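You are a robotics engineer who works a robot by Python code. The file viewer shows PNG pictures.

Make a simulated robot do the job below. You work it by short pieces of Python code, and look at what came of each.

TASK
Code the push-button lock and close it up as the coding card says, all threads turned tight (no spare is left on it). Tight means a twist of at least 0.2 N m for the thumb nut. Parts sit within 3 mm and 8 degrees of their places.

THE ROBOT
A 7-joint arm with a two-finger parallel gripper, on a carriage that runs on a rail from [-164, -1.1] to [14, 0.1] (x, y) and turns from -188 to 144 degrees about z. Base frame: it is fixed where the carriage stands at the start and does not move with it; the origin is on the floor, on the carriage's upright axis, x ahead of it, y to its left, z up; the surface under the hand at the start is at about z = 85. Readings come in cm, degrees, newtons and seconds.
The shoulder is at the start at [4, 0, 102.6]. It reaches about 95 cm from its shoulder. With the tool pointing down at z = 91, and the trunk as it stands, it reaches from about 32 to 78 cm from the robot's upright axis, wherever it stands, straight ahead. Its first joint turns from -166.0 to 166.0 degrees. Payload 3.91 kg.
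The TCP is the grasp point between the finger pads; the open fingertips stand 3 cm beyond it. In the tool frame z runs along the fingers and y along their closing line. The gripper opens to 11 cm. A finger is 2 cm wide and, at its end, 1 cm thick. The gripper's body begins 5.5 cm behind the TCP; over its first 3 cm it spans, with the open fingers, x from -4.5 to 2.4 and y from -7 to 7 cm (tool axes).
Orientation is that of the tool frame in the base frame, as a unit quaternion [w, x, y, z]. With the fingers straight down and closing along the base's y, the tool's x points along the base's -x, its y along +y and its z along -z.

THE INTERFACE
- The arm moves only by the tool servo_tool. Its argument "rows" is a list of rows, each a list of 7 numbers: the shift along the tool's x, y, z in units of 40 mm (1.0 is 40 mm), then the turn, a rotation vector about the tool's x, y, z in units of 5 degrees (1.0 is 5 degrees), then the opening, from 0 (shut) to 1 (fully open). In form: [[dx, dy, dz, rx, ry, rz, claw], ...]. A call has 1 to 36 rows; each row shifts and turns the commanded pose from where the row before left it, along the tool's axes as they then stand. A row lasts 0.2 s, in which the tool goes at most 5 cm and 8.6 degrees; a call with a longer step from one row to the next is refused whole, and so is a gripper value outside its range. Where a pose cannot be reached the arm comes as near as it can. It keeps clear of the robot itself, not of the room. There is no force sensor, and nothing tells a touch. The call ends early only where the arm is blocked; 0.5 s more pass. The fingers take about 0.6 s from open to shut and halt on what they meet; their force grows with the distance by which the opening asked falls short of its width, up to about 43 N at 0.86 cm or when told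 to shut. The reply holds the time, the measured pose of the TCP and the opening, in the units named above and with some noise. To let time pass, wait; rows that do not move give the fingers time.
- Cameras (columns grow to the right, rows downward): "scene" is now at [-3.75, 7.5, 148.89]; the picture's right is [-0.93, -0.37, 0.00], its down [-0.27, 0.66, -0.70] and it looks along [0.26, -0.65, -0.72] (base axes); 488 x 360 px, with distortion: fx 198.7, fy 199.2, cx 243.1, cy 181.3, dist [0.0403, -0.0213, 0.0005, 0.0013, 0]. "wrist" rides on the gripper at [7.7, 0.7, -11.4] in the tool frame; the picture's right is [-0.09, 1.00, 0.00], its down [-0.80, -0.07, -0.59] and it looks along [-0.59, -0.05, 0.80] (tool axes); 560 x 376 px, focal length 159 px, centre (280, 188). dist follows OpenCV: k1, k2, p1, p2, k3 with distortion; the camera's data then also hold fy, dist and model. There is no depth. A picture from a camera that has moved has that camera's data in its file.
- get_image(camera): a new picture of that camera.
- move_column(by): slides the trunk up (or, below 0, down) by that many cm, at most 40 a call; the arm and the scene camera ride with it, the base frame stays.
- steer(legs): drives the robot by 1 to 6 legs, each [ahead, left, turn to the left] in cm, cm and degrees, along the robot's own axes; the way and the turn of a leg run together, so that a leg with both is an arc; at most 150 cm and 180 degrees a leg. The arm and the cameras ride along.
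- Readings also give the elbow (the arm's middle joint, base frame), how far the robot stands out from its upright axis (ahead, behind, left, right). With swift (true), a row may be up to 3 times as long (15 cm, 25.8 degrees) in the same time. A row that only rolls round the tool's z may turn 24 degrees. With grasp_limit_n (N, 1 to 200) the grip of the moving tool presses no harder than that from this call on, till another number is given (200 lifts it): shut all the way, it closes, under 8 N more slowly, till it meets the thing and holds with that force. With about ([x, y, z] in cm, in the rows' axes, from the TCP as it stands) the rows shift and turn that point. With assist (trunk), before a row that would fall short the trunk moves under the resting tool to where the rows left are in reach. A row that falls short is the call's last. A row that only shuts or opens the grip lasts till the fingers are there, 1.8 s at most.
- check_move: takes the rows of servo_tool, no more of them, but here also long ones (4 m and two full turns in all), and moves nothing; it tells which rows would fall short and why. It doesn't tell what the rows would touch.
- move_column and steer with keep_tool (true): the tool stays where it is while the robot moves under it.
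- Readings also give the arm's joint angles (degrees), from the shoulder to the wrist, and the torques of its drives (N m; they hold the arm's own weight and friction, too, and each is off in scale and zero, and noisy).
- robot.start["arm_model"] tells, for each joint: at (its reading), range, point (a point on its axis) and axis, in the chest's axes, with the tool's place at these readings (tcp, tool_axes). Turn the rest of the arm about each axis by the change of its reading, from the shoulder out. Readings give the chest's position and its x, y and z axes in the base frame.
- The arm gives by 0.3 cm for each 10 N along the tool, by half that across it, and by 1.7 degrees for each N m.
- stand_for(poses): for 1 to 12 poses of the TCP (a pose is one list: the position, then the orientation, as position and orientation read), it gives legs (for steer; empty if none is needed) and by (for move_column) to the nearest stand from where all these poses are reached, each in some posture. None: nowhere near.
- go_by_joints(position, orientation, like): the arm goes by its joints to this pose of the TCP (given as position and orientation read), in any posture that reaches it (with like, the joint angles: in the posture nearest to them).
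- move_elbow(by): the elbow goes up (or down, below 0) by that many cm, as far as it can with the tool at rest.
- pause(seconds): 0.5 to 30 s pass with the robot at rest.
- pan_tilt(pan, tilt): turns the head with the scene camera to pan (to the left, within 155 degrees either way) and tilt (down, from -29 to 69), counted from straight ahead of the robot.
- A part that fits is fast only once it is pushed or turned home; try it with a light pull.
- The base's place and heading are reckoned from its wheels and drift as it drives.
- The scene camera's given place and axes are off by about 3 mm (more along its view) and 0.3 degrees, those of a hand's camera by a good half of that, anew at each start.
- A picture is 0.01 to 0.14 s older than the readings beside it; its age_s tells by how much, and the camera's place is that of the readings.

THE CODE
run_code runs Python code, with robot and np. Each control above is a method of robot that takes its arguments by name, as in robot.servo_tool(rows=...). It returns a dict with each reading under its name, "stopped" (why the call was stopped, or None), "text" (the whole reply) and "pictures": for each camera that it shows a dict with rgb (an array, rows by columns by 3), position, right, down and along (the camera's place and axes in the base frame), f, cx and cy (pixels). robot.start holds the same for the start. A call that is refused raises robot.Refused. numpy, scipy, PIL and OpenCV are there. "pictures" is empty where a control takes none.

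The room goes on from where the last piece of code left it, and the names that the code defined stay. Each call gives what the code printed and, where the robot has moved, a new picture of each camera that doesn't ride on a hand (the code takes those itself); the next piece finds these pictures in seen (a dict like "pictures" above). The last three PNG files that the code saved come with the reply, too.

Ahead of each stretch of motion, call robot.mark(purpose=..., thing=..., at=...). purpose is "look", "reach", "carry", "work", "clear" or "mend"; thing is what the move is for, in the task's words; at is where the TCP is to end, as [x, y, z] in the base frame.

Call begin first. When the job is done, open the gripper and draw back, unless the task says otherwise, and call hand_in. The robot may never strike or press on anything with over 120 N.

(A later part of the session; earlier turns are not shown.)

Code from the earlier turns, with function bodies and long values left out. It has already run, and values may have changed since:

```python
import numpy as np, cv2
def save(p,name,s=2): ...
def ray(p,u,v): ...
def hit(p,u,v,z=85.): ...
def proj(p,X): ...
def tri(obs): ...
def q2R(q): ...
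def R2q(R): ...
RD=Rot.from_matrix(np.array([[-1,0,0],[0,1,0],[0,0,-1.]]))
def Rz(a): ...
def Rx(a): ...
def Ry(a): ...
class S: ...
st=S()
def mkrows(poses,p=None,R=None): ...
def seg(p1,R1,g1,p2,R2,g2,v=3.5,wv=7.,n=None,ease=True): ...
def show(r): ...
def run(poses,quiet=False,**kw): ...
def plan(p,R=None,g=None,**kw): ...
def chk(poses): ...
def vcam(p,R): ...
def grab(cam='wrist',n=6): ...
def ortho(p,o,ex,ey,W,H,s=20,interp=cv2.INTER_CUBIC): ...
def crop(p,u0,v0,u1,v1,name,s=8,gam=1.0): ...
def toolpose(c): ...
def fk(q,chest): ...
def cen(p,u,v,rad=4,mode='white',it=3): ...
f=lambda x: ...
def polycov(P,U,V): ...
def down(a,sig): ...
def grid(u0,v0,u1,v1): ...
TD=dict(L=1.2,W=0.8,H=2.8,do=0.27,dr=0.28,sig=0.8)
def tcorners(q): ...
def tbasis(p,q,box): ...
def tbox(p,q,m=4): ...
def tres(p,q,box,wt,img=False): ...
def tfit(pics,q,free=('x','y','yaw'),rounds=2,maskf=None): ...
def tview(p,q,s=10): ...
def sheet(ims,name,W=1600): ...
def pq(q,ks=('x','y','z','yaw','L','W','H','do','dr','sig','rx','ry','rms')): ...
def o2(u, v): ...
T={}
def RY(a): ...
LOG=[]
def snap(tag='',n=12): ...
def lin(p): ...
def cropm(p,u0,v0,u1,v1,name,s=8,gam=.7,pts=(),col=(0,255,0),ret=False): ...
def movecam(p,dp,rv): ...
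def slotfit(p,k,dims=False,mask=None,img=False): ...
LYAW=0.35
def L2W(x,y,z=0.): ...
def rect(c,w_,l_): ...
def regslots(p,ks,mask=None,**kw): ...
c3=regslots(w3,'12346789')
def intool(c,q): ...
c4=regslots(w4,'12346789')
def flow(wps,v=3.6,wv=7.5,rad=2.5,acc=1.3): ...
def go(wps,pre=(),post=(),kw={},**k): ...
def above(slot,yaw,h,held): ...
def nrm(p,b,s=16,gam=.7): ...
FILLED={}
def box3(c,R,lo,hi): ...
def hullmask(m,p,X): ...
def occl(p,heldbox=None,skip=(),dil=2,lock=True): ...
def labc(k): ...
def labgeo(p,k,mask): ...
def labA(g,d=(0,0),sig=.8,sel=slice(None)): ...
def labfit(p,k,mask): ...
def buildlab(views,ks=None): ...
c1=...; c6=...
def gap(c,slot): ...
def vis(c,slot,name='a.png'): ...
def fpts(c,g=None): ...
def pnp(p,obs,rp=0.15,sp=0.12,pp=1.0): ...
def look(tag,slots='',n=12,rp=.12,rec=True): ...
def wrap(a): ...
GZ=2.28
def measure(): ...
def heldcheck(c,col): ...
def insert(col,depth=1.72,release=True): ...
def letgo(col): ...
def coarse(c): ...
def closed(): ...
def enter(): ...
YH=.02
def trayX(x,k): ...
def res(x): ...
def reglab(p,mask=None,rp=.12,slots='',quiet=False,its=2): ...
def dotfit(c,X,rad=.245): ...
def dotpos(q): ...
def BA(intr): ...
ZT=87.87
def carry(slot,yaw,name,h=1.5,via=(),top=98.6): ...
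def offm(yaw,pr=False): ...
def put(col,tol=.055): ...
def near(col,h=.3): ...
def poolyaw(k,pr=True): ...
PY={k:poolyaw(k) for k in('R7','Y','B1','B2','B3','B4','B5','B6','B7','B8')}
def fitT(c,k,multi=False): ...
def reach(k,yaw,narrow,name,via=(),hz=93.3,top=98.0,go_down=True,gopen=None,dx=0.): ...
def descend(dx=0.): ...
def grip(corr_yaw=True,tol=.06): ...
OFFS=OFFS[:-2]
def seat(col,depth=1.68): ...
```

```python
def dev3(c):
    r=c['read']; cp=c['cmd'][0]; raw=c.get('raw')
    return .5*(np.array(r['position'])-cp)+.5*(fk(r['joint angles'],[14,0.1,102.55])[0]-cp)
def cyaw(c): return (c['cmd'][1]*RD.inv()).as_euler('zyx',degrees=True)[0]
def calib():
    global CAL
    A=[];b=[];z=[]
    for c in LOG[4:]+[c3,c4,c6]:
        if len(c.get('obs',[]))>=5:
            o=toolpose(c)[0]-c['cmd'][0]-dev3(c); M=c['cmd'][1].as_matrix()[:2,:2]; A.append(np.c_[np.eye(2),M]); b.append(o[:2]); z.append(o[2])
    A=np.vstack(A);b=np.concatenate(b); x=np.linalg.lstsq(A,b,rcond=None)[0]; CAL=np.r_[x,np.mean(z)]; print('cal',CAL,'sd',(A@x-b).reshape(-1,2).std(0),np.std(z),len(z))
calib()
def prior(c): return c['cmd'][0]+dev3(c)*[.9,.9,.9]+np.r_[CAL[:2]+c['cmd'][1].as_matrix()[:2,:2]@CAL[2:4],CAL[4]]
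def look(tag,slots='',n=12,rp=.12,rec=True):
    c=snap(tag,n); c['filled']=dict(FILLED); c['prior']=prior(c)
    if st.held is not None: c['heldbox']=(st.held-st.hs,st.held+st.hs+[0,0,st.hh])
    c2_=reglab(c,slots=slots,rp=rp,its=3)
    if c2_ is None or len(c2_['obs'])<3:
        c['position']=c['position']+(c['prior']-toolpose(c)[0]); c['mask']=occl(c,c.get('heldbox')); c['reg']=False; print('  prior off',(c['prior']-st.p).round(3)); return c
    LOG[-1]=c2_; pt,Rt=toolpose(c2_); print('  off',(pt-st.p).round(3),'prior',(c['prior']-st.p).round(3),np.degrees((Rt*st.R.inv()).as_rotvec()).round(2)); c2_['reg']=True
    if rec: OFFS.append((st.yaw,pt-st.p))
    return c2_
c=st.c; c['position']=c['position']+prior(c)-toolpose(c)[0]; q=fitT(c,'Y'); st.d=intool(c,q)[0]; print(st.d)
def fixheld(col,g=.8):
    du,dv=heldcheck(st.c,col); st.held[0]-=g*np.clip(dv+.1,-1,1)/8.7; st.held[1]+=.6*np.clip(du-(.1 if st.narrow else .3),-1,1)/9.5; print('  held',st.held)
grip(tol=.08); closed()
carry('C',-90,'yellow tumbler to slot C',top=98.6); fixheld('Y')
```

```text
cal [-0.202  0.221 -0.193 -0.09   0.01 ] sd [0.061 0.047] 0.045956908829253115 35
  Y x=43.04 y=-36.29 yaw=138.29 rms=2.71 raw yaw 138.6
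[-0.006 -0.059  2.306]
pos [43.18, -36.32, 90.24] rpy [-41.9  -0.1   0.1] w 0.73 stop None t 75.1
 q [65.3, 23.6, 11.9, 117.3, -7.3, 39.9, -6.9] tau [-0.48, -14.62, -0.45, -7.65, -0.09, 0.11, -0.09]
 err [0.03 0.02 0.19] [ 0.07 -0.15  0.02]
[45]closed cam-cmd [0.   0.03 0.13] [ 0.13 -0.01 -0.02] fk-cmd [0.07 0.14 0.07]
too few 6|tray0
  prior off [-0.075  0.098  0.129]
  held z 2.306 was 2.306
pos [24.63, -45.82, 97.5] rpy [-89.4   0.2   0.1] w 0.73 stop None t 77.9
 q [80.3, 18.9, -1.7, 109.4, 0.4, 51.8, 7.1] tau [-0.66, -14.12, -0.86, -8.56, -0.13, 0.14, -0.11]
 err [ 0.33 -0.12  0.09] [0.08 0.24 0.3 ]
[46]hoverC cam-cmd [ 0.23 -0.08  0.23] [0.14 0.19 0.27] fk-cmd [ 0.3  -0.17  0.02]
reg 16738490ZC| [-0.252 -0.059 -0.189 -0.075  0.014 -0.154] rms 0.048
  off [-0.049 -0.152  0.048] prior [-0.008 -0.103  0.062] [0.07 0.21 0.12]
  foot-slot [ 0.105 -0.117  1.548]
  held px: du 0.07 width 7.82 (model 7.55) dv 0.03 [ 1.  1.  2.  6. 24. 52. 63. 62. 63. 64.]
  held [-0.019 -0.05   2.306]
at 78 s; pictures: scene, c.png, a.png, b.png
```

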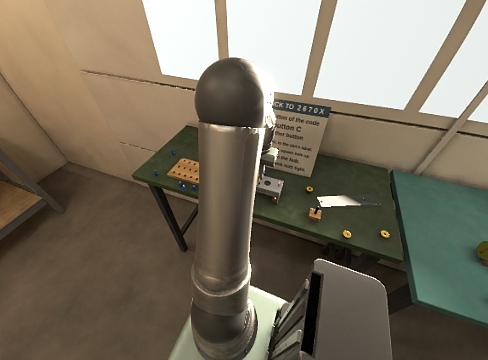

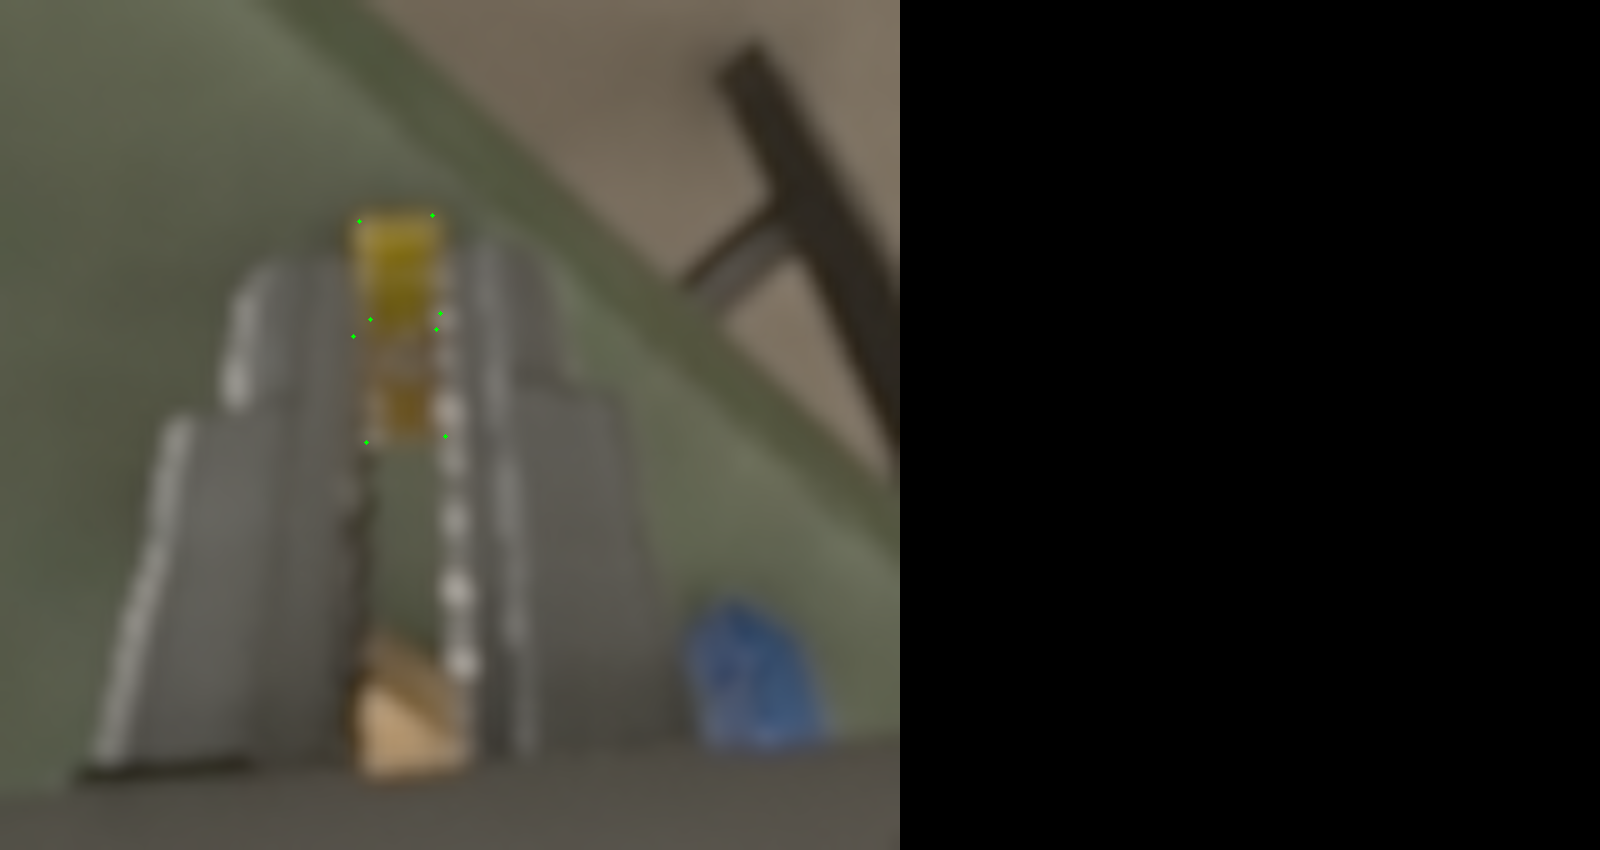

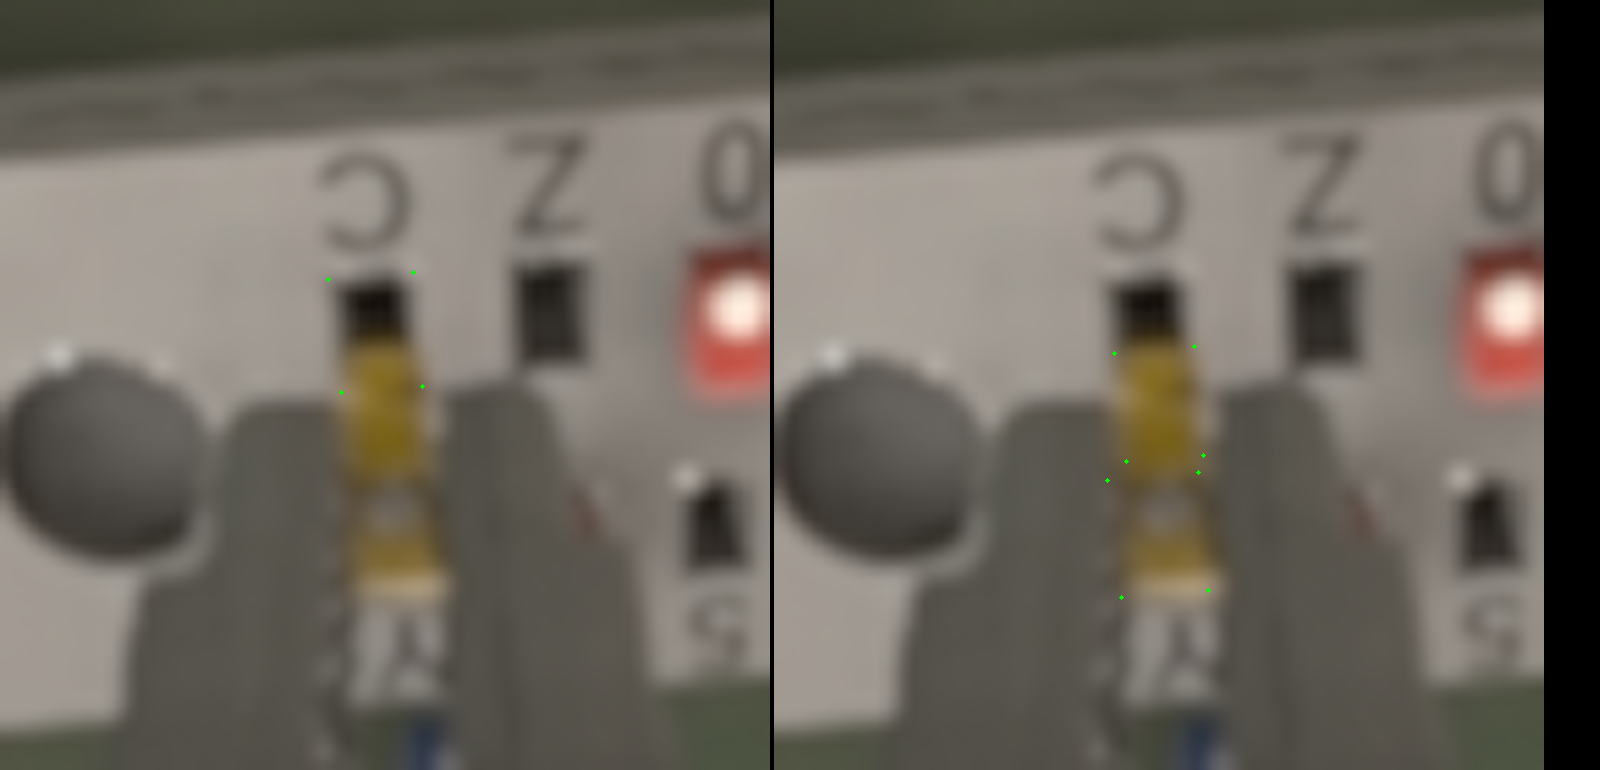

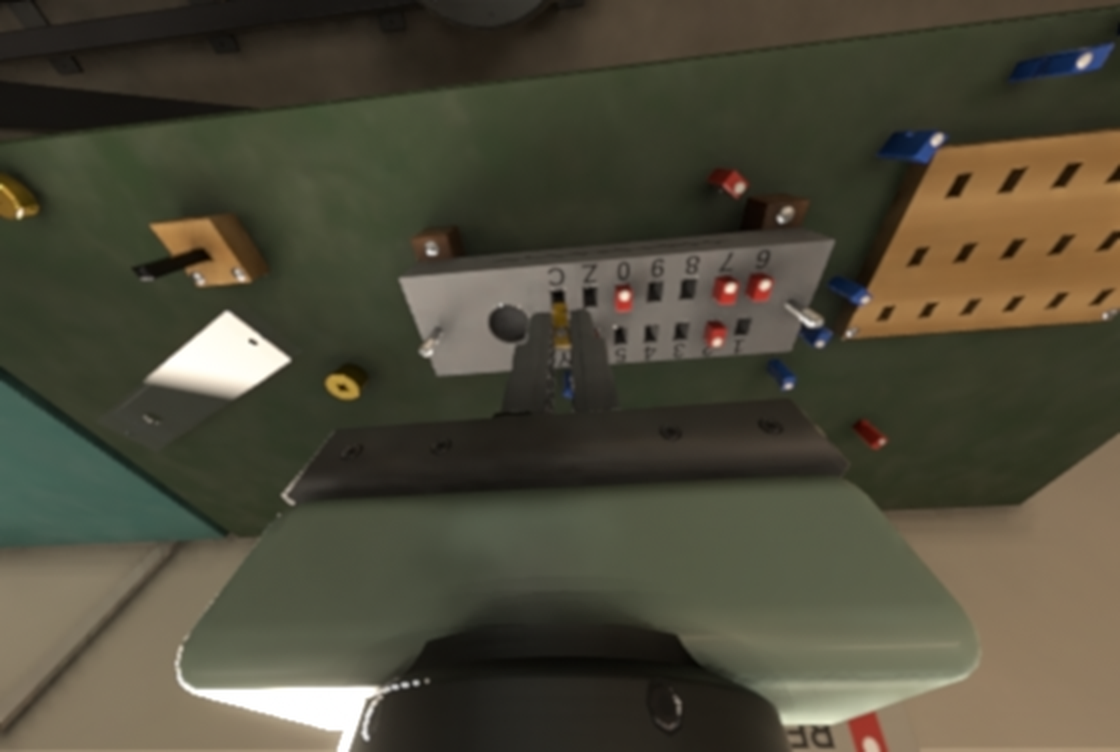

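```python
st.held[1]=-.035; put('Y')
```

```text
foot-slot [ 0.106 -0.129  1.548]
pos [24.49, -45.81, 96.42] rpy [-89.4   0.2   0.1] w 0.73 stop None t 79.2
 q [80.2, 19.6, -1.8, 110.5, 0.5, 50.0, 7.0] tau [-0.53, -14.87, -0.68, -9.03, -0.06, 0.18, -0.1]
 err [ 0.24 -0.19  0.21] [0.08 0.24 0.3 ]
[47]nearC cam-cmd [ 0.16 -0.09  0.14] [0.17 0.19 0.17] fk-cmd [ 0.34 -0.05  0.07]
reg 16738490ZC| [-0.221  0.099 -0.068 -0.123  0.049 -0.014] rms 0.074
  off [-0.075 -0.018  0.092] prior [-0.026 -0.079  0.139] [0.04 0.24 0.16]
  foot-slot [0.023 0.081 0.393]
  held px: du 0.14 width 7.62 (model 7.55) dv 0.21 [10. 13. 19. 21. 22. 41. 54. 54. 54. 56.]
[48]nearC cam-cmd [ 0.13 -0.09  0.12] [0.2  0.23 0.33] fk-cmd [ 0.24 -0.11  0.08]
reg 16738490ZC| [-0.211 -0.009 -0.048 -0.11   0.014 -0.136] rms 0.063
  off [-0.103 -0.122  0.089] prior [-0.126 -0.065  0.124] [0.09 0.24 0.2 ]
  foot-slot [-0.024 -0.083  0.197]
[49]nearC cam-cmd [-0.07 -0.12  0.13] [0.1  0.2  0.25] fk-cmd [ 0.18 -0.09  0.05]
reg 16738490ZC| [-0.067  0.038 -0.088 -0.046  0.032 -0.064] rms 0.054
  off [-0.148 -0.088  0.053] prior [-0.175 -0.002  0.1  ] [0.06 0.23 0.18]
  foot-slot [-0.049  0.014  0.161]
pos [24.26, -45.77, 95.5] rpy [-89.4   0.2  -0. ] w 0.67 stop None t 81.6
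 q [80.4, 20.3, -1.9, 110.9, 0.8, 48.9, 6.6] tau [0.06, -14.29, -0.68, -8.69, -0.23, 0.21, 0.02]
 err [-0.03 -0.14 -0.  ] [-0.    0.16  0.3 ]
[50]enterC cam-cmd [-0.03  0.01  0.11] [0.18 0.03 0.28] fk-cmd [ 0.14 -0.09  0.01]
reg 167384950ZC| [-0.199 -0.038 -0.13  -0.23   0.019 -0.115] rms 0.084
  off [-0.245 -0.074  0.015] prior [-0.239 -0.075  0.011] [-0.05  0.05  0.16]
  foot-slot [-0.091  0.007 -0.388]
pos [24.34, -45.83, 94.38] rpy [-89.4   0.2   0.1] w 0.67 stop None t 82.7
 q [80.2, 21.4, -2.0, 111.4, 0.7, 47.3, 6.8] tau [-1.78, -15.66, 0.13, -7.95, 0.13, 0.05, 0.02]
 err [ 0.   -0.2   0.17] [0.08 0.24 0.3 ]
[51]inC cam-cmd [-0.05 -0.16  0.23] [0.21 0.17 0.21] fk-cmd [ 0.14 -0.14  0.15]
reg 16738490Z| [-0.178  0.069 -0.121 -0.121  0.014 -0.082] rms 0.071
  off [-0.241 -0.115  0.129] prior [-0.229 -0.122  0.155] [0.09 0.19 0.13]
  foot-slot [-0.045 -0.026 -1.566]
[52]relC cam-cmd [-0.07 -0.17  0.23] [0.19 0.18 0.21] fk-cmd [ 0.14 -0.14  0.15]
reg 16738490ZY|tray2 [-0.103  0.097 -0.116 -0.154  0.078 -0.074] rms 0.071
  off [-0.198 -0.107  0.131] prior [-0.238 -0.127  0.15 ] [0.03 0.25 0.14]
  seated top - slot [ 0.055 -0.079] 7.8
at 84 s; pictures: scene, a.png, b.png, c.png
```

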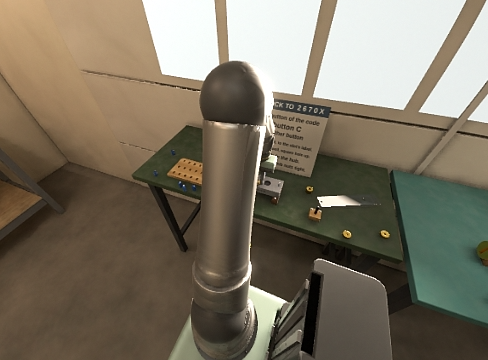

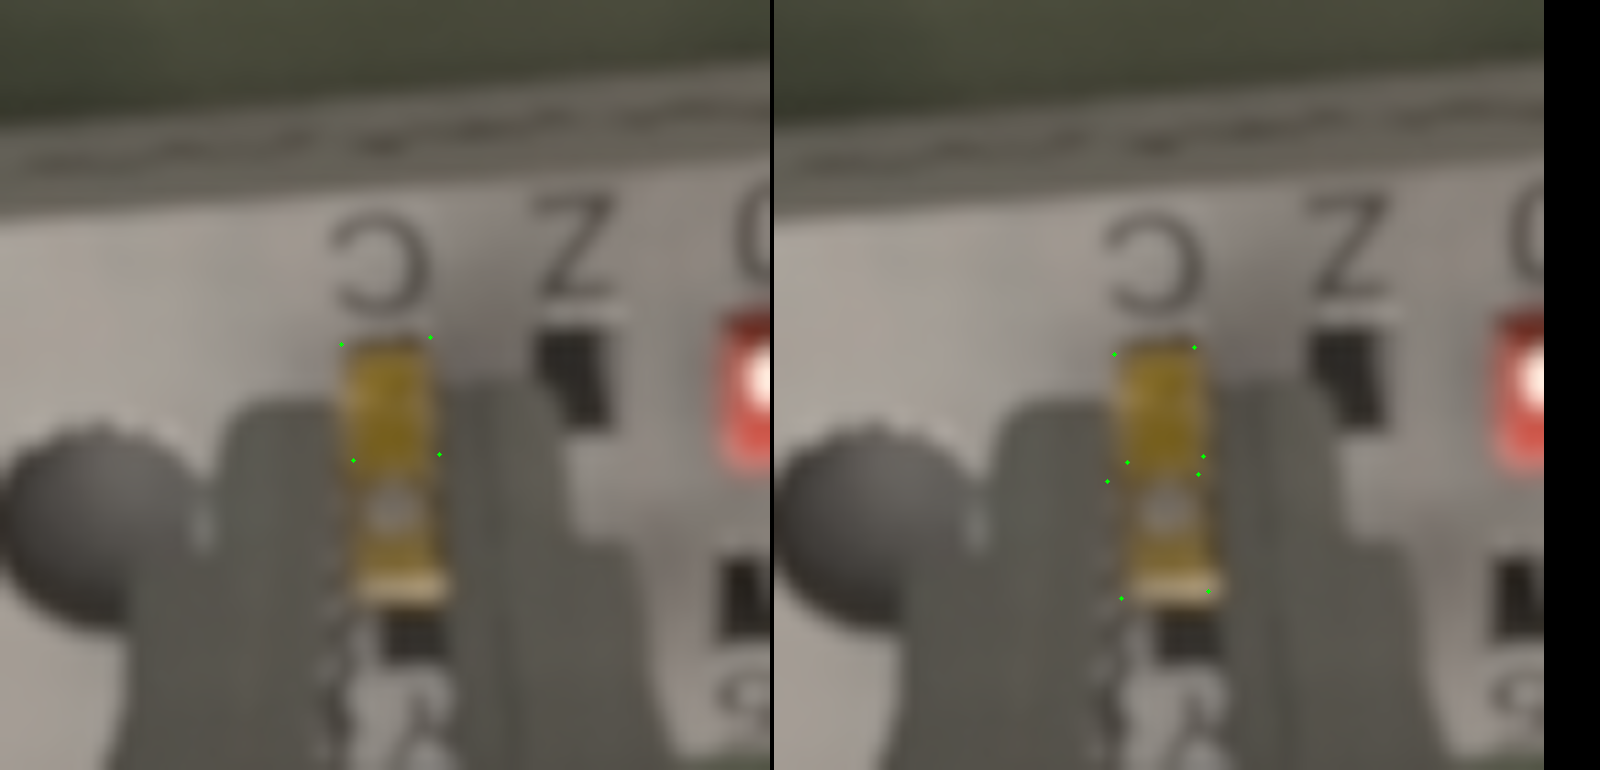

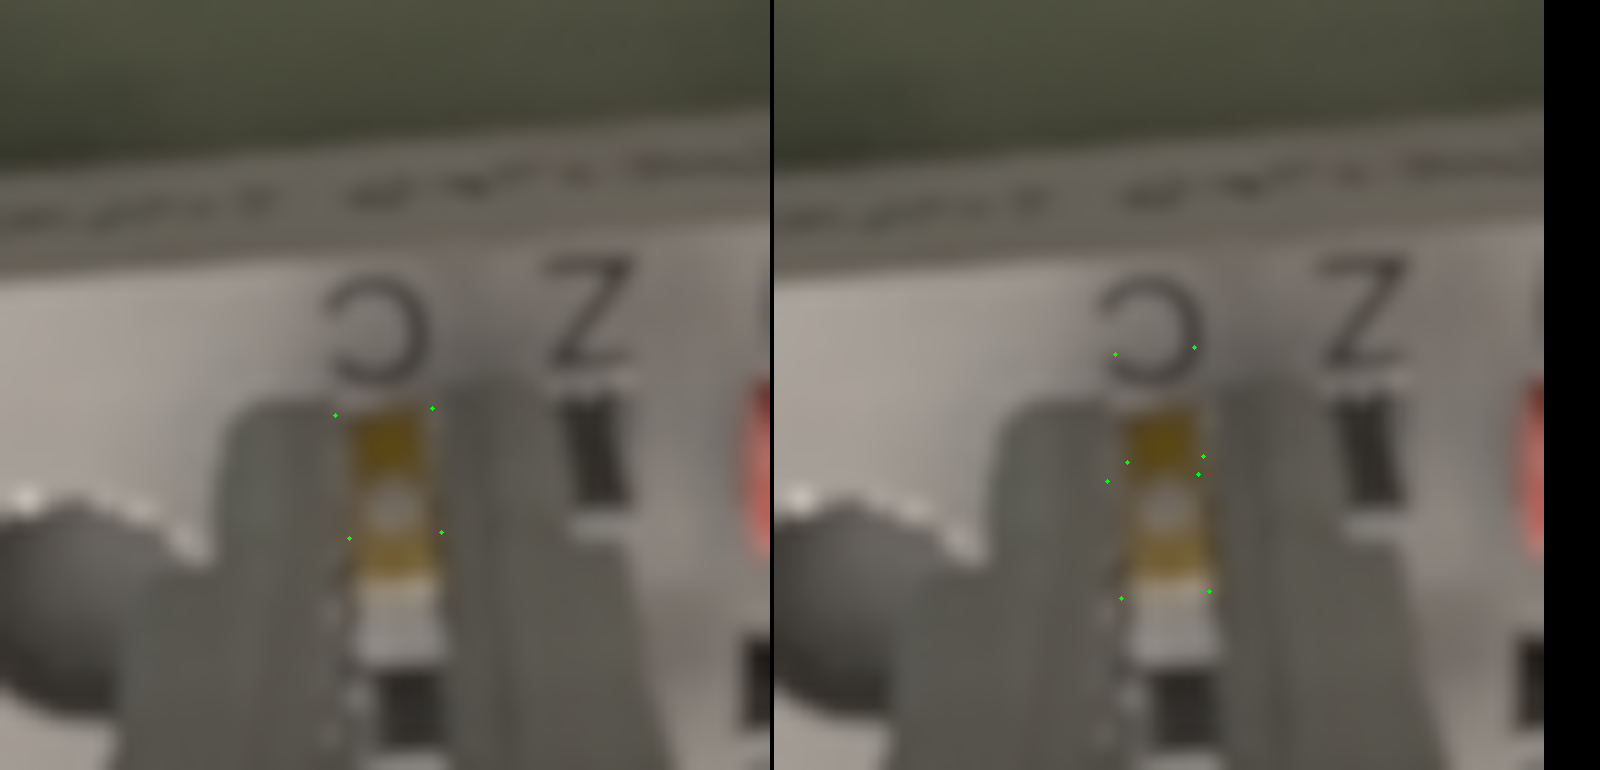

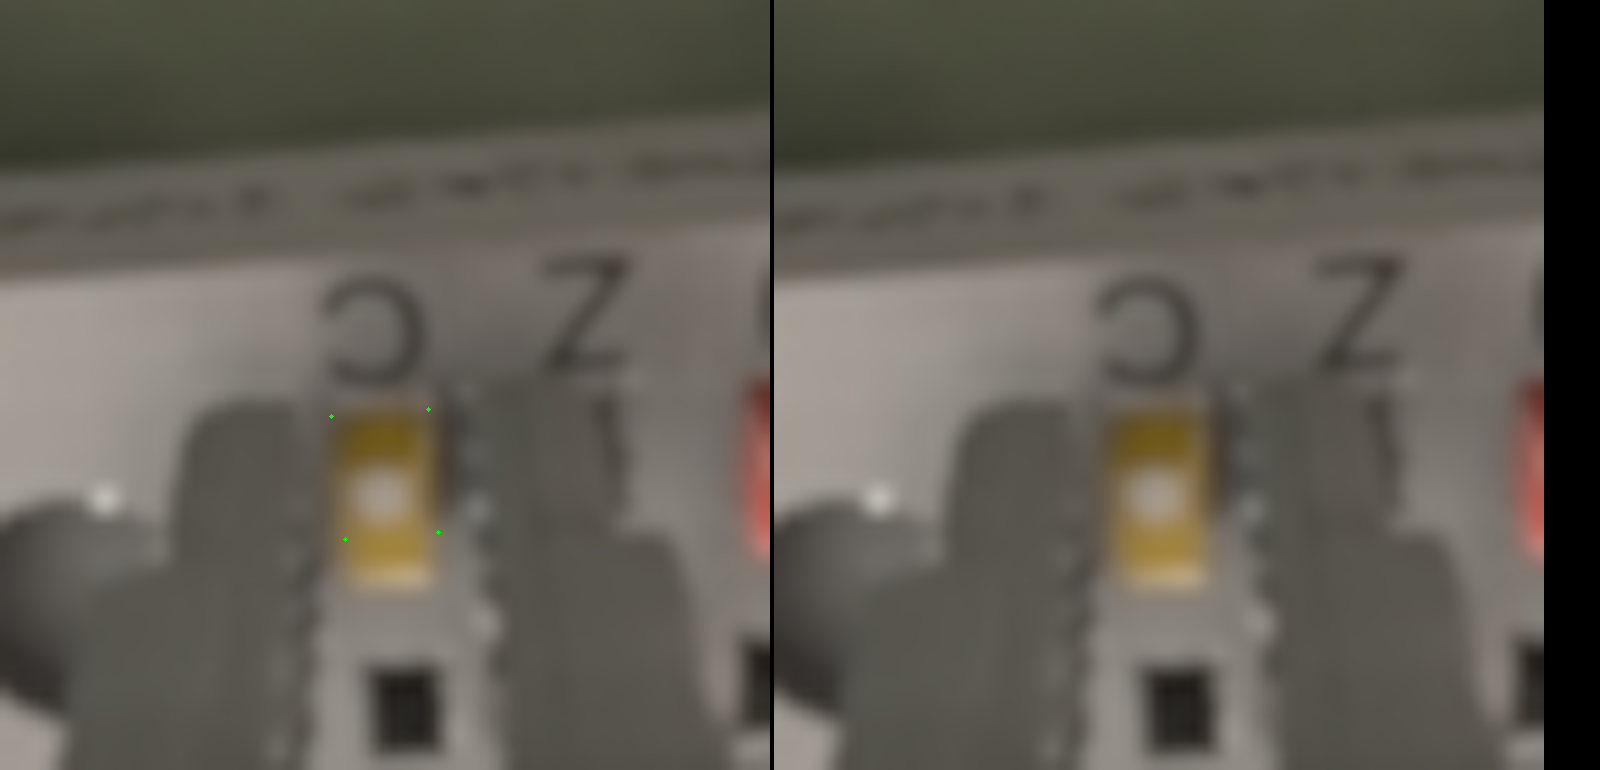

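```python
def put(col,tol=.07):
    st.e=gap(st.c,st.slot); near(col,h=.33)
    for i in range(2):
        if np.abs(st.e[:2]).max()<tol: break
        P=st.p-np.r_[st.e[:2]*.6,max(st.e[2]-.22,0)]
        run([(P,st.R,0),(P,st.R,0)],quiet=True); st.c=c=look('near'+st.slot,rec=False); st.e=gap(c,st.slot); vis(c,st.slot)
    if np.abs(st.e[:2]).max()<.09:
        if enter(): seat(col)
        else: print('NOT ENTERED')
    else: print('NOT ALIGNED')
def enter():
    e=st.e.copy(); P=st.p-[e[0]*.6,e[1]*.6,0]; z0=st.p[2]-e[2]
    run([(np.r_[P[:2],z0+z],st.R,0) for z in(min(e[2]-.05,.18),.03,-.15,-.38)])
    st.c=c=look('enter'+st.slot,rec=False); st.e=gap(c,st.slot); vis(c,st.slot,'b.png')
    return st.e[2]<-.2
def carry(slot,yaw,name,h=1.5,via=(),top=98.6):
    st.slot=slot; yaw=yaw+LYAW-st.hyaw; P=above(slot,yaw,h,st.held)-offm(yaw)
    robot.mark(purpose='carry',thing=name,at=list(above(slot,yaw,-1.7,st.held)))
    go([(*st.p[:2],st.p[2]+2.5,st.yaw,0),(*st.p[:2],top,st.yaw+np.clip(yaw-st.yaw,-12,12),0),*via,(*P[:2],max(top,P[2]+2.0),yaw,0),(*P,yaw,0)],rad=2.5,acc=1.1,post=[0])
    st.c=c=look('hover'+slot); st.e=gap(c,slot); vis(c,slot); save(c,'b.png',2)
def okgrasp(): return abs(st.d[0]-.12)<.35 and abs(st.d[1])<.35 and abs(st.d[2]-GZ)<.3 and abs(st.dyaw)<4
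reach('B1',-107,True,'blue tumbler for slot 9',top=97.2,hz=94)
```

```text
pos [24.25, -55.66, 93.98] rpy [-106.7   -0.2    0.1] w 2.38 stop None t 86.0
 q [78.9, 34.1, -6.6, 90.9, 4.8, 55.3, 19.6] tau [-0.04, -19.51, -0.94, -8.72, -0.1, 0.14, -0.07]
 err [-0.21  0.   -0.02] [ 0.14 -0.18 -0.02]
[53]hoverB1 cam-cmd [-0.18 -0.    0.04] [ 0.1  -0.41 -0.05] fk-cmd [-0.11  0.08 -0.01]
reg 12345XY|tray0 [-0.285  0.097 -0.121 -0.018  0.108 -0.205] rms 0.044
  off [-0.511  0.103 -0.076] prior [-0.486  0.098 -0.006] [ 0.08 -0.31 -0.25]
  B1 x=24.34 y=-55.52 yaw=-17.10 rms=2.25 raw yaw -20.6
pos [24.54, -55.52, 90.33] rpy [-106.6   -0.3    0. ] w 2.38 stop None t 87.3
 q [78.6, 37.1, -6.5, 92.4, 5.3, 50.9, 19.4] tau [-0.37, -18.32, -1.26, -8.33, -0.01, 0.1, -0.08]
 err [-0.1   0.15  0.14] [ 0.04 -0.25  0.39]
[54]graspB1 cam-cmd [-0.18  0.21  0.1 ] [ 0.3  -0.29  0.39] fk-cmd [0.05 0.12 0.06]
reg 2345XY|tray0 [-0.184 -0.088 -0.047 -0.011  0.048 -0.234] rms 0.042
  off [-0.403  0.127  0.056] prior [-0.369  0.186  0.098] [ 0.29 -0.24  0.16]
  B1 x=24.33 y=-55.53 yaw=-16.56 rms=2.14 raw yaw -15.3
  in tool [0.03  0.078 2.375] yaw err 0.25
at 87 s; pictures: scene, a.png, b.png
```

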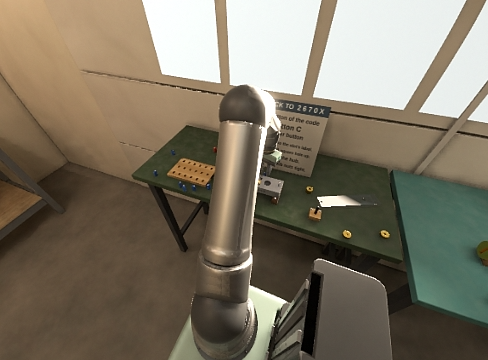

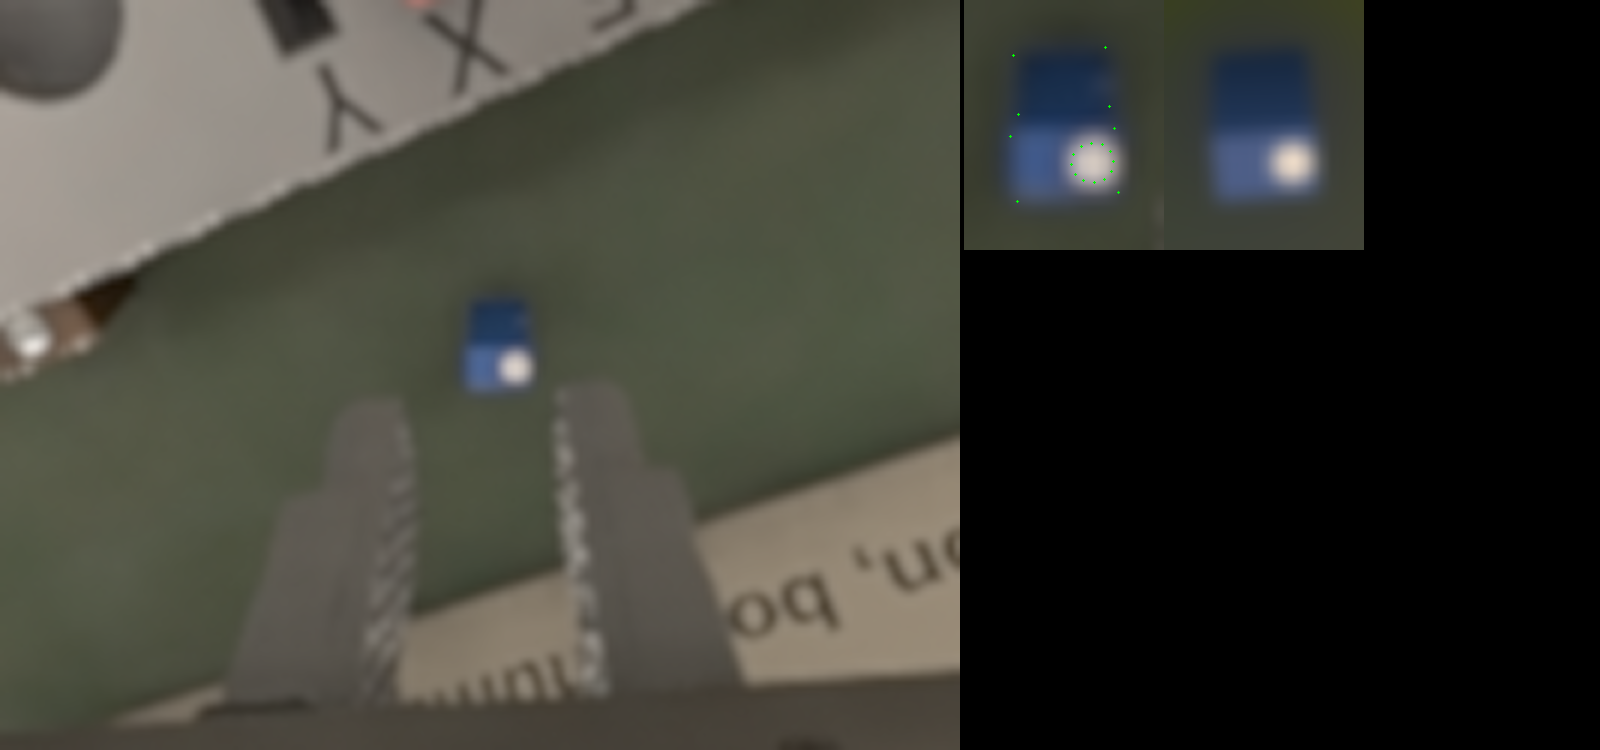

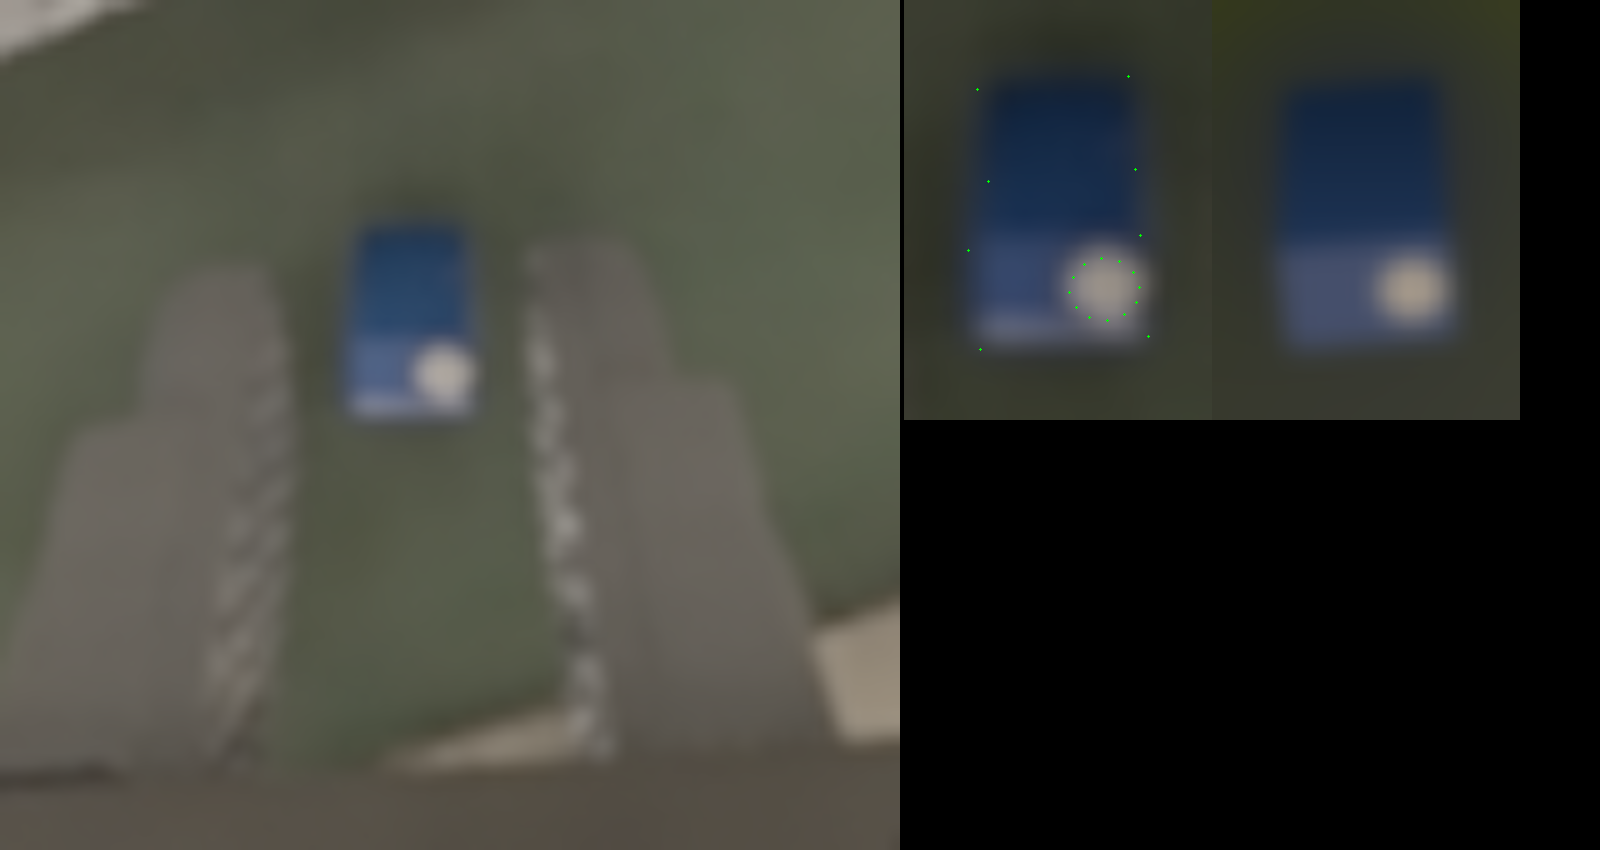

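```python
buildlab([c1,c6,LOG[37],LOG[38],LOG[53],LOG[54],LOG[46]],'XYZC0')
grip(tol=.07); closed()
carry('9',0,'blue tumbler to slot 9',top=98.6); fixheld('B')
```

```text
pos [24.55, -55.53, 90.3] rpy [-106.6   -0.3    0. ] w 1.12 stop None t 88.5
 q [78.6, 37.1, -6.5, 92.4, 5.4, 50.9, 19.3] tau [-0.4, -19.42, -1.24, -8.63, -0.09, 0.15, 0.0]
 err [-0.09  0.14  0.11] [ 0.04 -0.25  0.39]
[55]closed cam-cmd [-0.18  0.2   0.07] [ 0.32 -0.3   0.4 ] fk-cmd [0.07 0.12 0.06]
reg 2345XY| [-0.2   -0.052 -0.075 -0.02   0.044 -0.247] rms 0.036
  off [-0.417  0.155 -0.004] prior [-0.352  0.182  0.085] [ 0.3  -0.26  0.15]
  held z 2.314 was 2.375
pos [29.75, -45.86, 97.53] rpy [ 0.2 -0.1  0. ] w 1.12 stop None t 92.8
 q [89.8, 20.9, 17.2, 107.4, -7.4, 52.9, -69.4] tau [-0.09, -14.69, 0.39, -8.71, -0.09, 0.11, -0.07]
 err [0.05 0.01 0.09] [ 0.   -0.11  0.13]
[56]hover9 cam-cmd [-0.06  0.13  0.09] [0.18 0.02 0.01] fk-cmd [0.11 0.03 0.03]
reg 3450XZYC| [ 0.066  0.035 -0.059  0.019 -0.03  -0.045] rms 0.039
  off [0.013 0.166 0.035] prior [0.067 0.152 0.061] [ 0.2  -0.01 -0.04]
  foot-slot [-0.113  0.07   1.535]
  held px: du -0.71 width 10.90 (model 11.25) dv 0.06 [ -7.  -1.   3.  15.  52. 106. 148. 172. 187. 197.]
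  held [0.015 0.01  2.345]
at 93 s; pictures: scene, c.png, a.png, b.png
```

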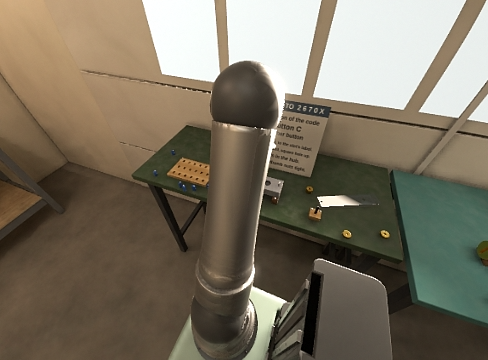

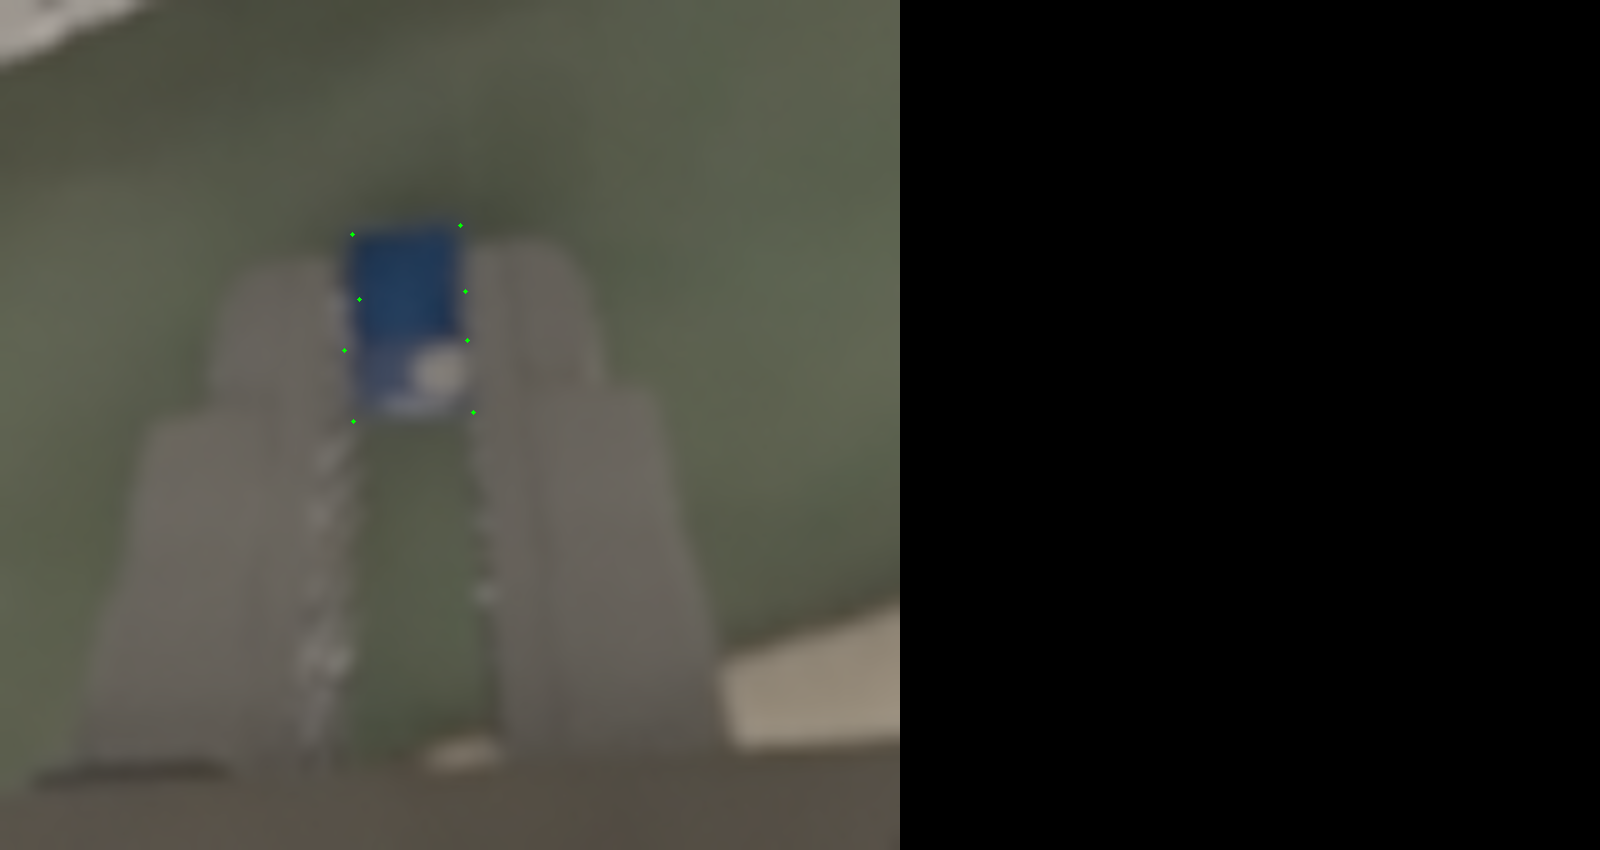

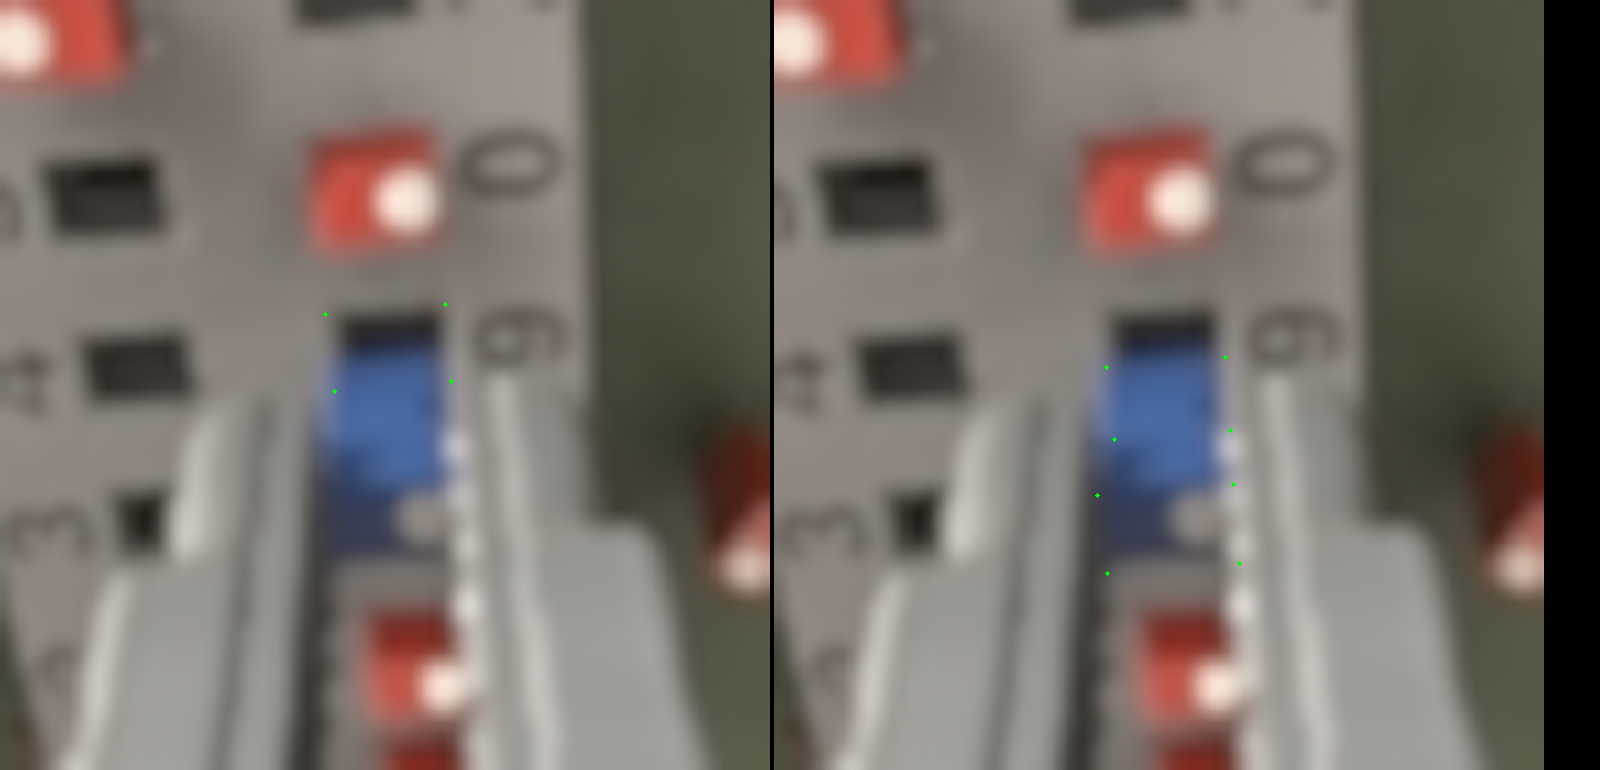

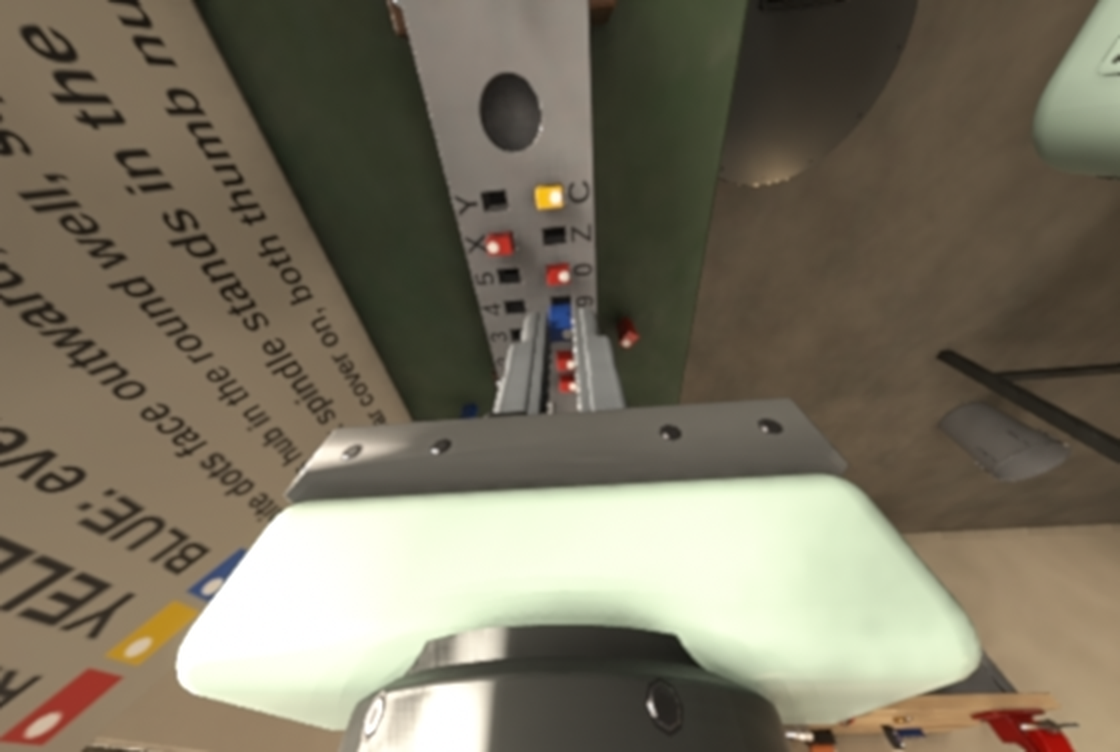

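```python
st.held[1]=.02; st.held[0]=.025; put('B')
```

```text
foot-slot [-0.108  0.03   1.535]
pos [29.71, -45.95, 96.53] rpy [ 0.1 -0.1  0. ] w 1.12 stop None t 93.8
 q [89.5, 21.8, 16.9, 108.0, -7.8, 51.5, -69.1] tau [-0.84, -14.44, 0.34, -8.98, -0.14, 0.11, -0.1]
 err [-0.05 -0.07  0.3 ] [ 0.   -0.11  0.02]
[57]near9 cam-cmd [ 0.06 -0.11  0.25] [ 0.22 -0.09  0.1 ] fk-cmd [0.04 0.04 0.18]
reg 450XZYC| [-0.095  0.244 -0.032  0.031  0.004 -0.218] rms 0.024
  off [-0.041  0.115  0.213] prior [-0.014  0.118  0.223] [ 0.25 -0.08 -0.12]
  foot-slot [-0.088 -0.027  0.501]
  held px: du -0.14 width 11.05 (model 11.25) dv -0.13 [-10.  -7.   1.  16.  42.  90. 123. 131. 132. 136.]
[58]near9 cam-cmd [-0.07  0.08  0.19] [0.29 0.   0.05] fk-cmd [-0.01  0.04  0.18]
reg 450XZYC| [-0.028  0.054 -0.007  0.005 -0.026 -0.172] rms 0.042
  off [-0.099  0.108  0.191] prior [-0.075  0.151  0.173] [ 0.29 -0.02 -0.12]
  foot-slot [-0.098 -0.014  0.198]
[59]near9 cam-cmd [-0.    0.05  0.23] [0.19 0.01 0.05] fk-cmd [0.02 0.02 0.18]
reg 450ZYC| [-0.057  0.131 -0.058  0.027 -0.023 -0.15 ] rms 0.038
  off [-0.058  0.162  0.17 ] prior [-0.01   0.138  0.191] [ 0.21 -0.01 -0.1 ]
  foot-slot [0.001 0.042 0.177]
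pos [29.72, -45.85, 95.45] rpy [ 0.2 -0.1  0. ] w 1.12 stop None t 96.1
 q [89.2, 22.6, 16.7, 108.5, -8.0, 50.2, -68.8] tau [-0.1, -14.41, -0.04, -8.68, -0.25, 0.2, 0.0]
 err [-0.15  0.03  0.06] [ 0.   -0.11  0.13]
[60]enter9 cam-cmd [-0.08  0.05  0.06] [ 0.19 -0.01  0.03] fk-cmd [0.06 0.05 0.09]
reg 450XZYC| [ 0.019  0.117  0.032  0.012 -0.04  -0.113] rms 0.036
  off [-0.056  0.153  0.101] prior [-0.052  0.167  0.077] [ 0.21 -0.05 -0.09]
  foot-slot [ 0.006  0.007 -0.449]
pos [29.83, -45.94, 94.33] rpy [0.1 0.  0.1] w 1.12 stop None t 97.0
 q [88.7, 23.7, 16.3, 109.0, -8.5, 48.6, -68.3] tau [-0.83, -14.79, 0.57, -9.23, -0.12, -0.09, -0.09]
 err [-0.04 -0.05  0.17] [0.11 0.   0.02]
[61]in9 cam-cmd [0.03 0.01 0.14] [0.22 0.1  0.08] fk-cmd [ 0.16 -0.01  0.15]
reg 450XZYC| [-0.023  0.168  0.019  0.017 -0.038 -0.218] rms 0.038
  off [0.014 0.148 0.164] prior [0.043 0.105 0.152] [ 0.24  0.06 -0.14]
  foot-slot [ 0.062  0.001 -1.617]
[62]rel9 cam-cmd [-0.09 -0.17  0.21] [0.19 0.08 0.1 ] fk-cmd [ 0.23 -0.09  0.17]
reg 450XZYC|tray0 [ 0.157  0.228 -0.078  0.037 -0.012 -0.215] rms 0.029
  off [0.063 0.04  0.137] prior [0.08  0.045 0.197] [ 0.23  0.07 -0.12]
  seated top - slot [ 0.036 -0.022] 9.25
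at 98 s; pictures: scene, a.png, b.png, c.png
```

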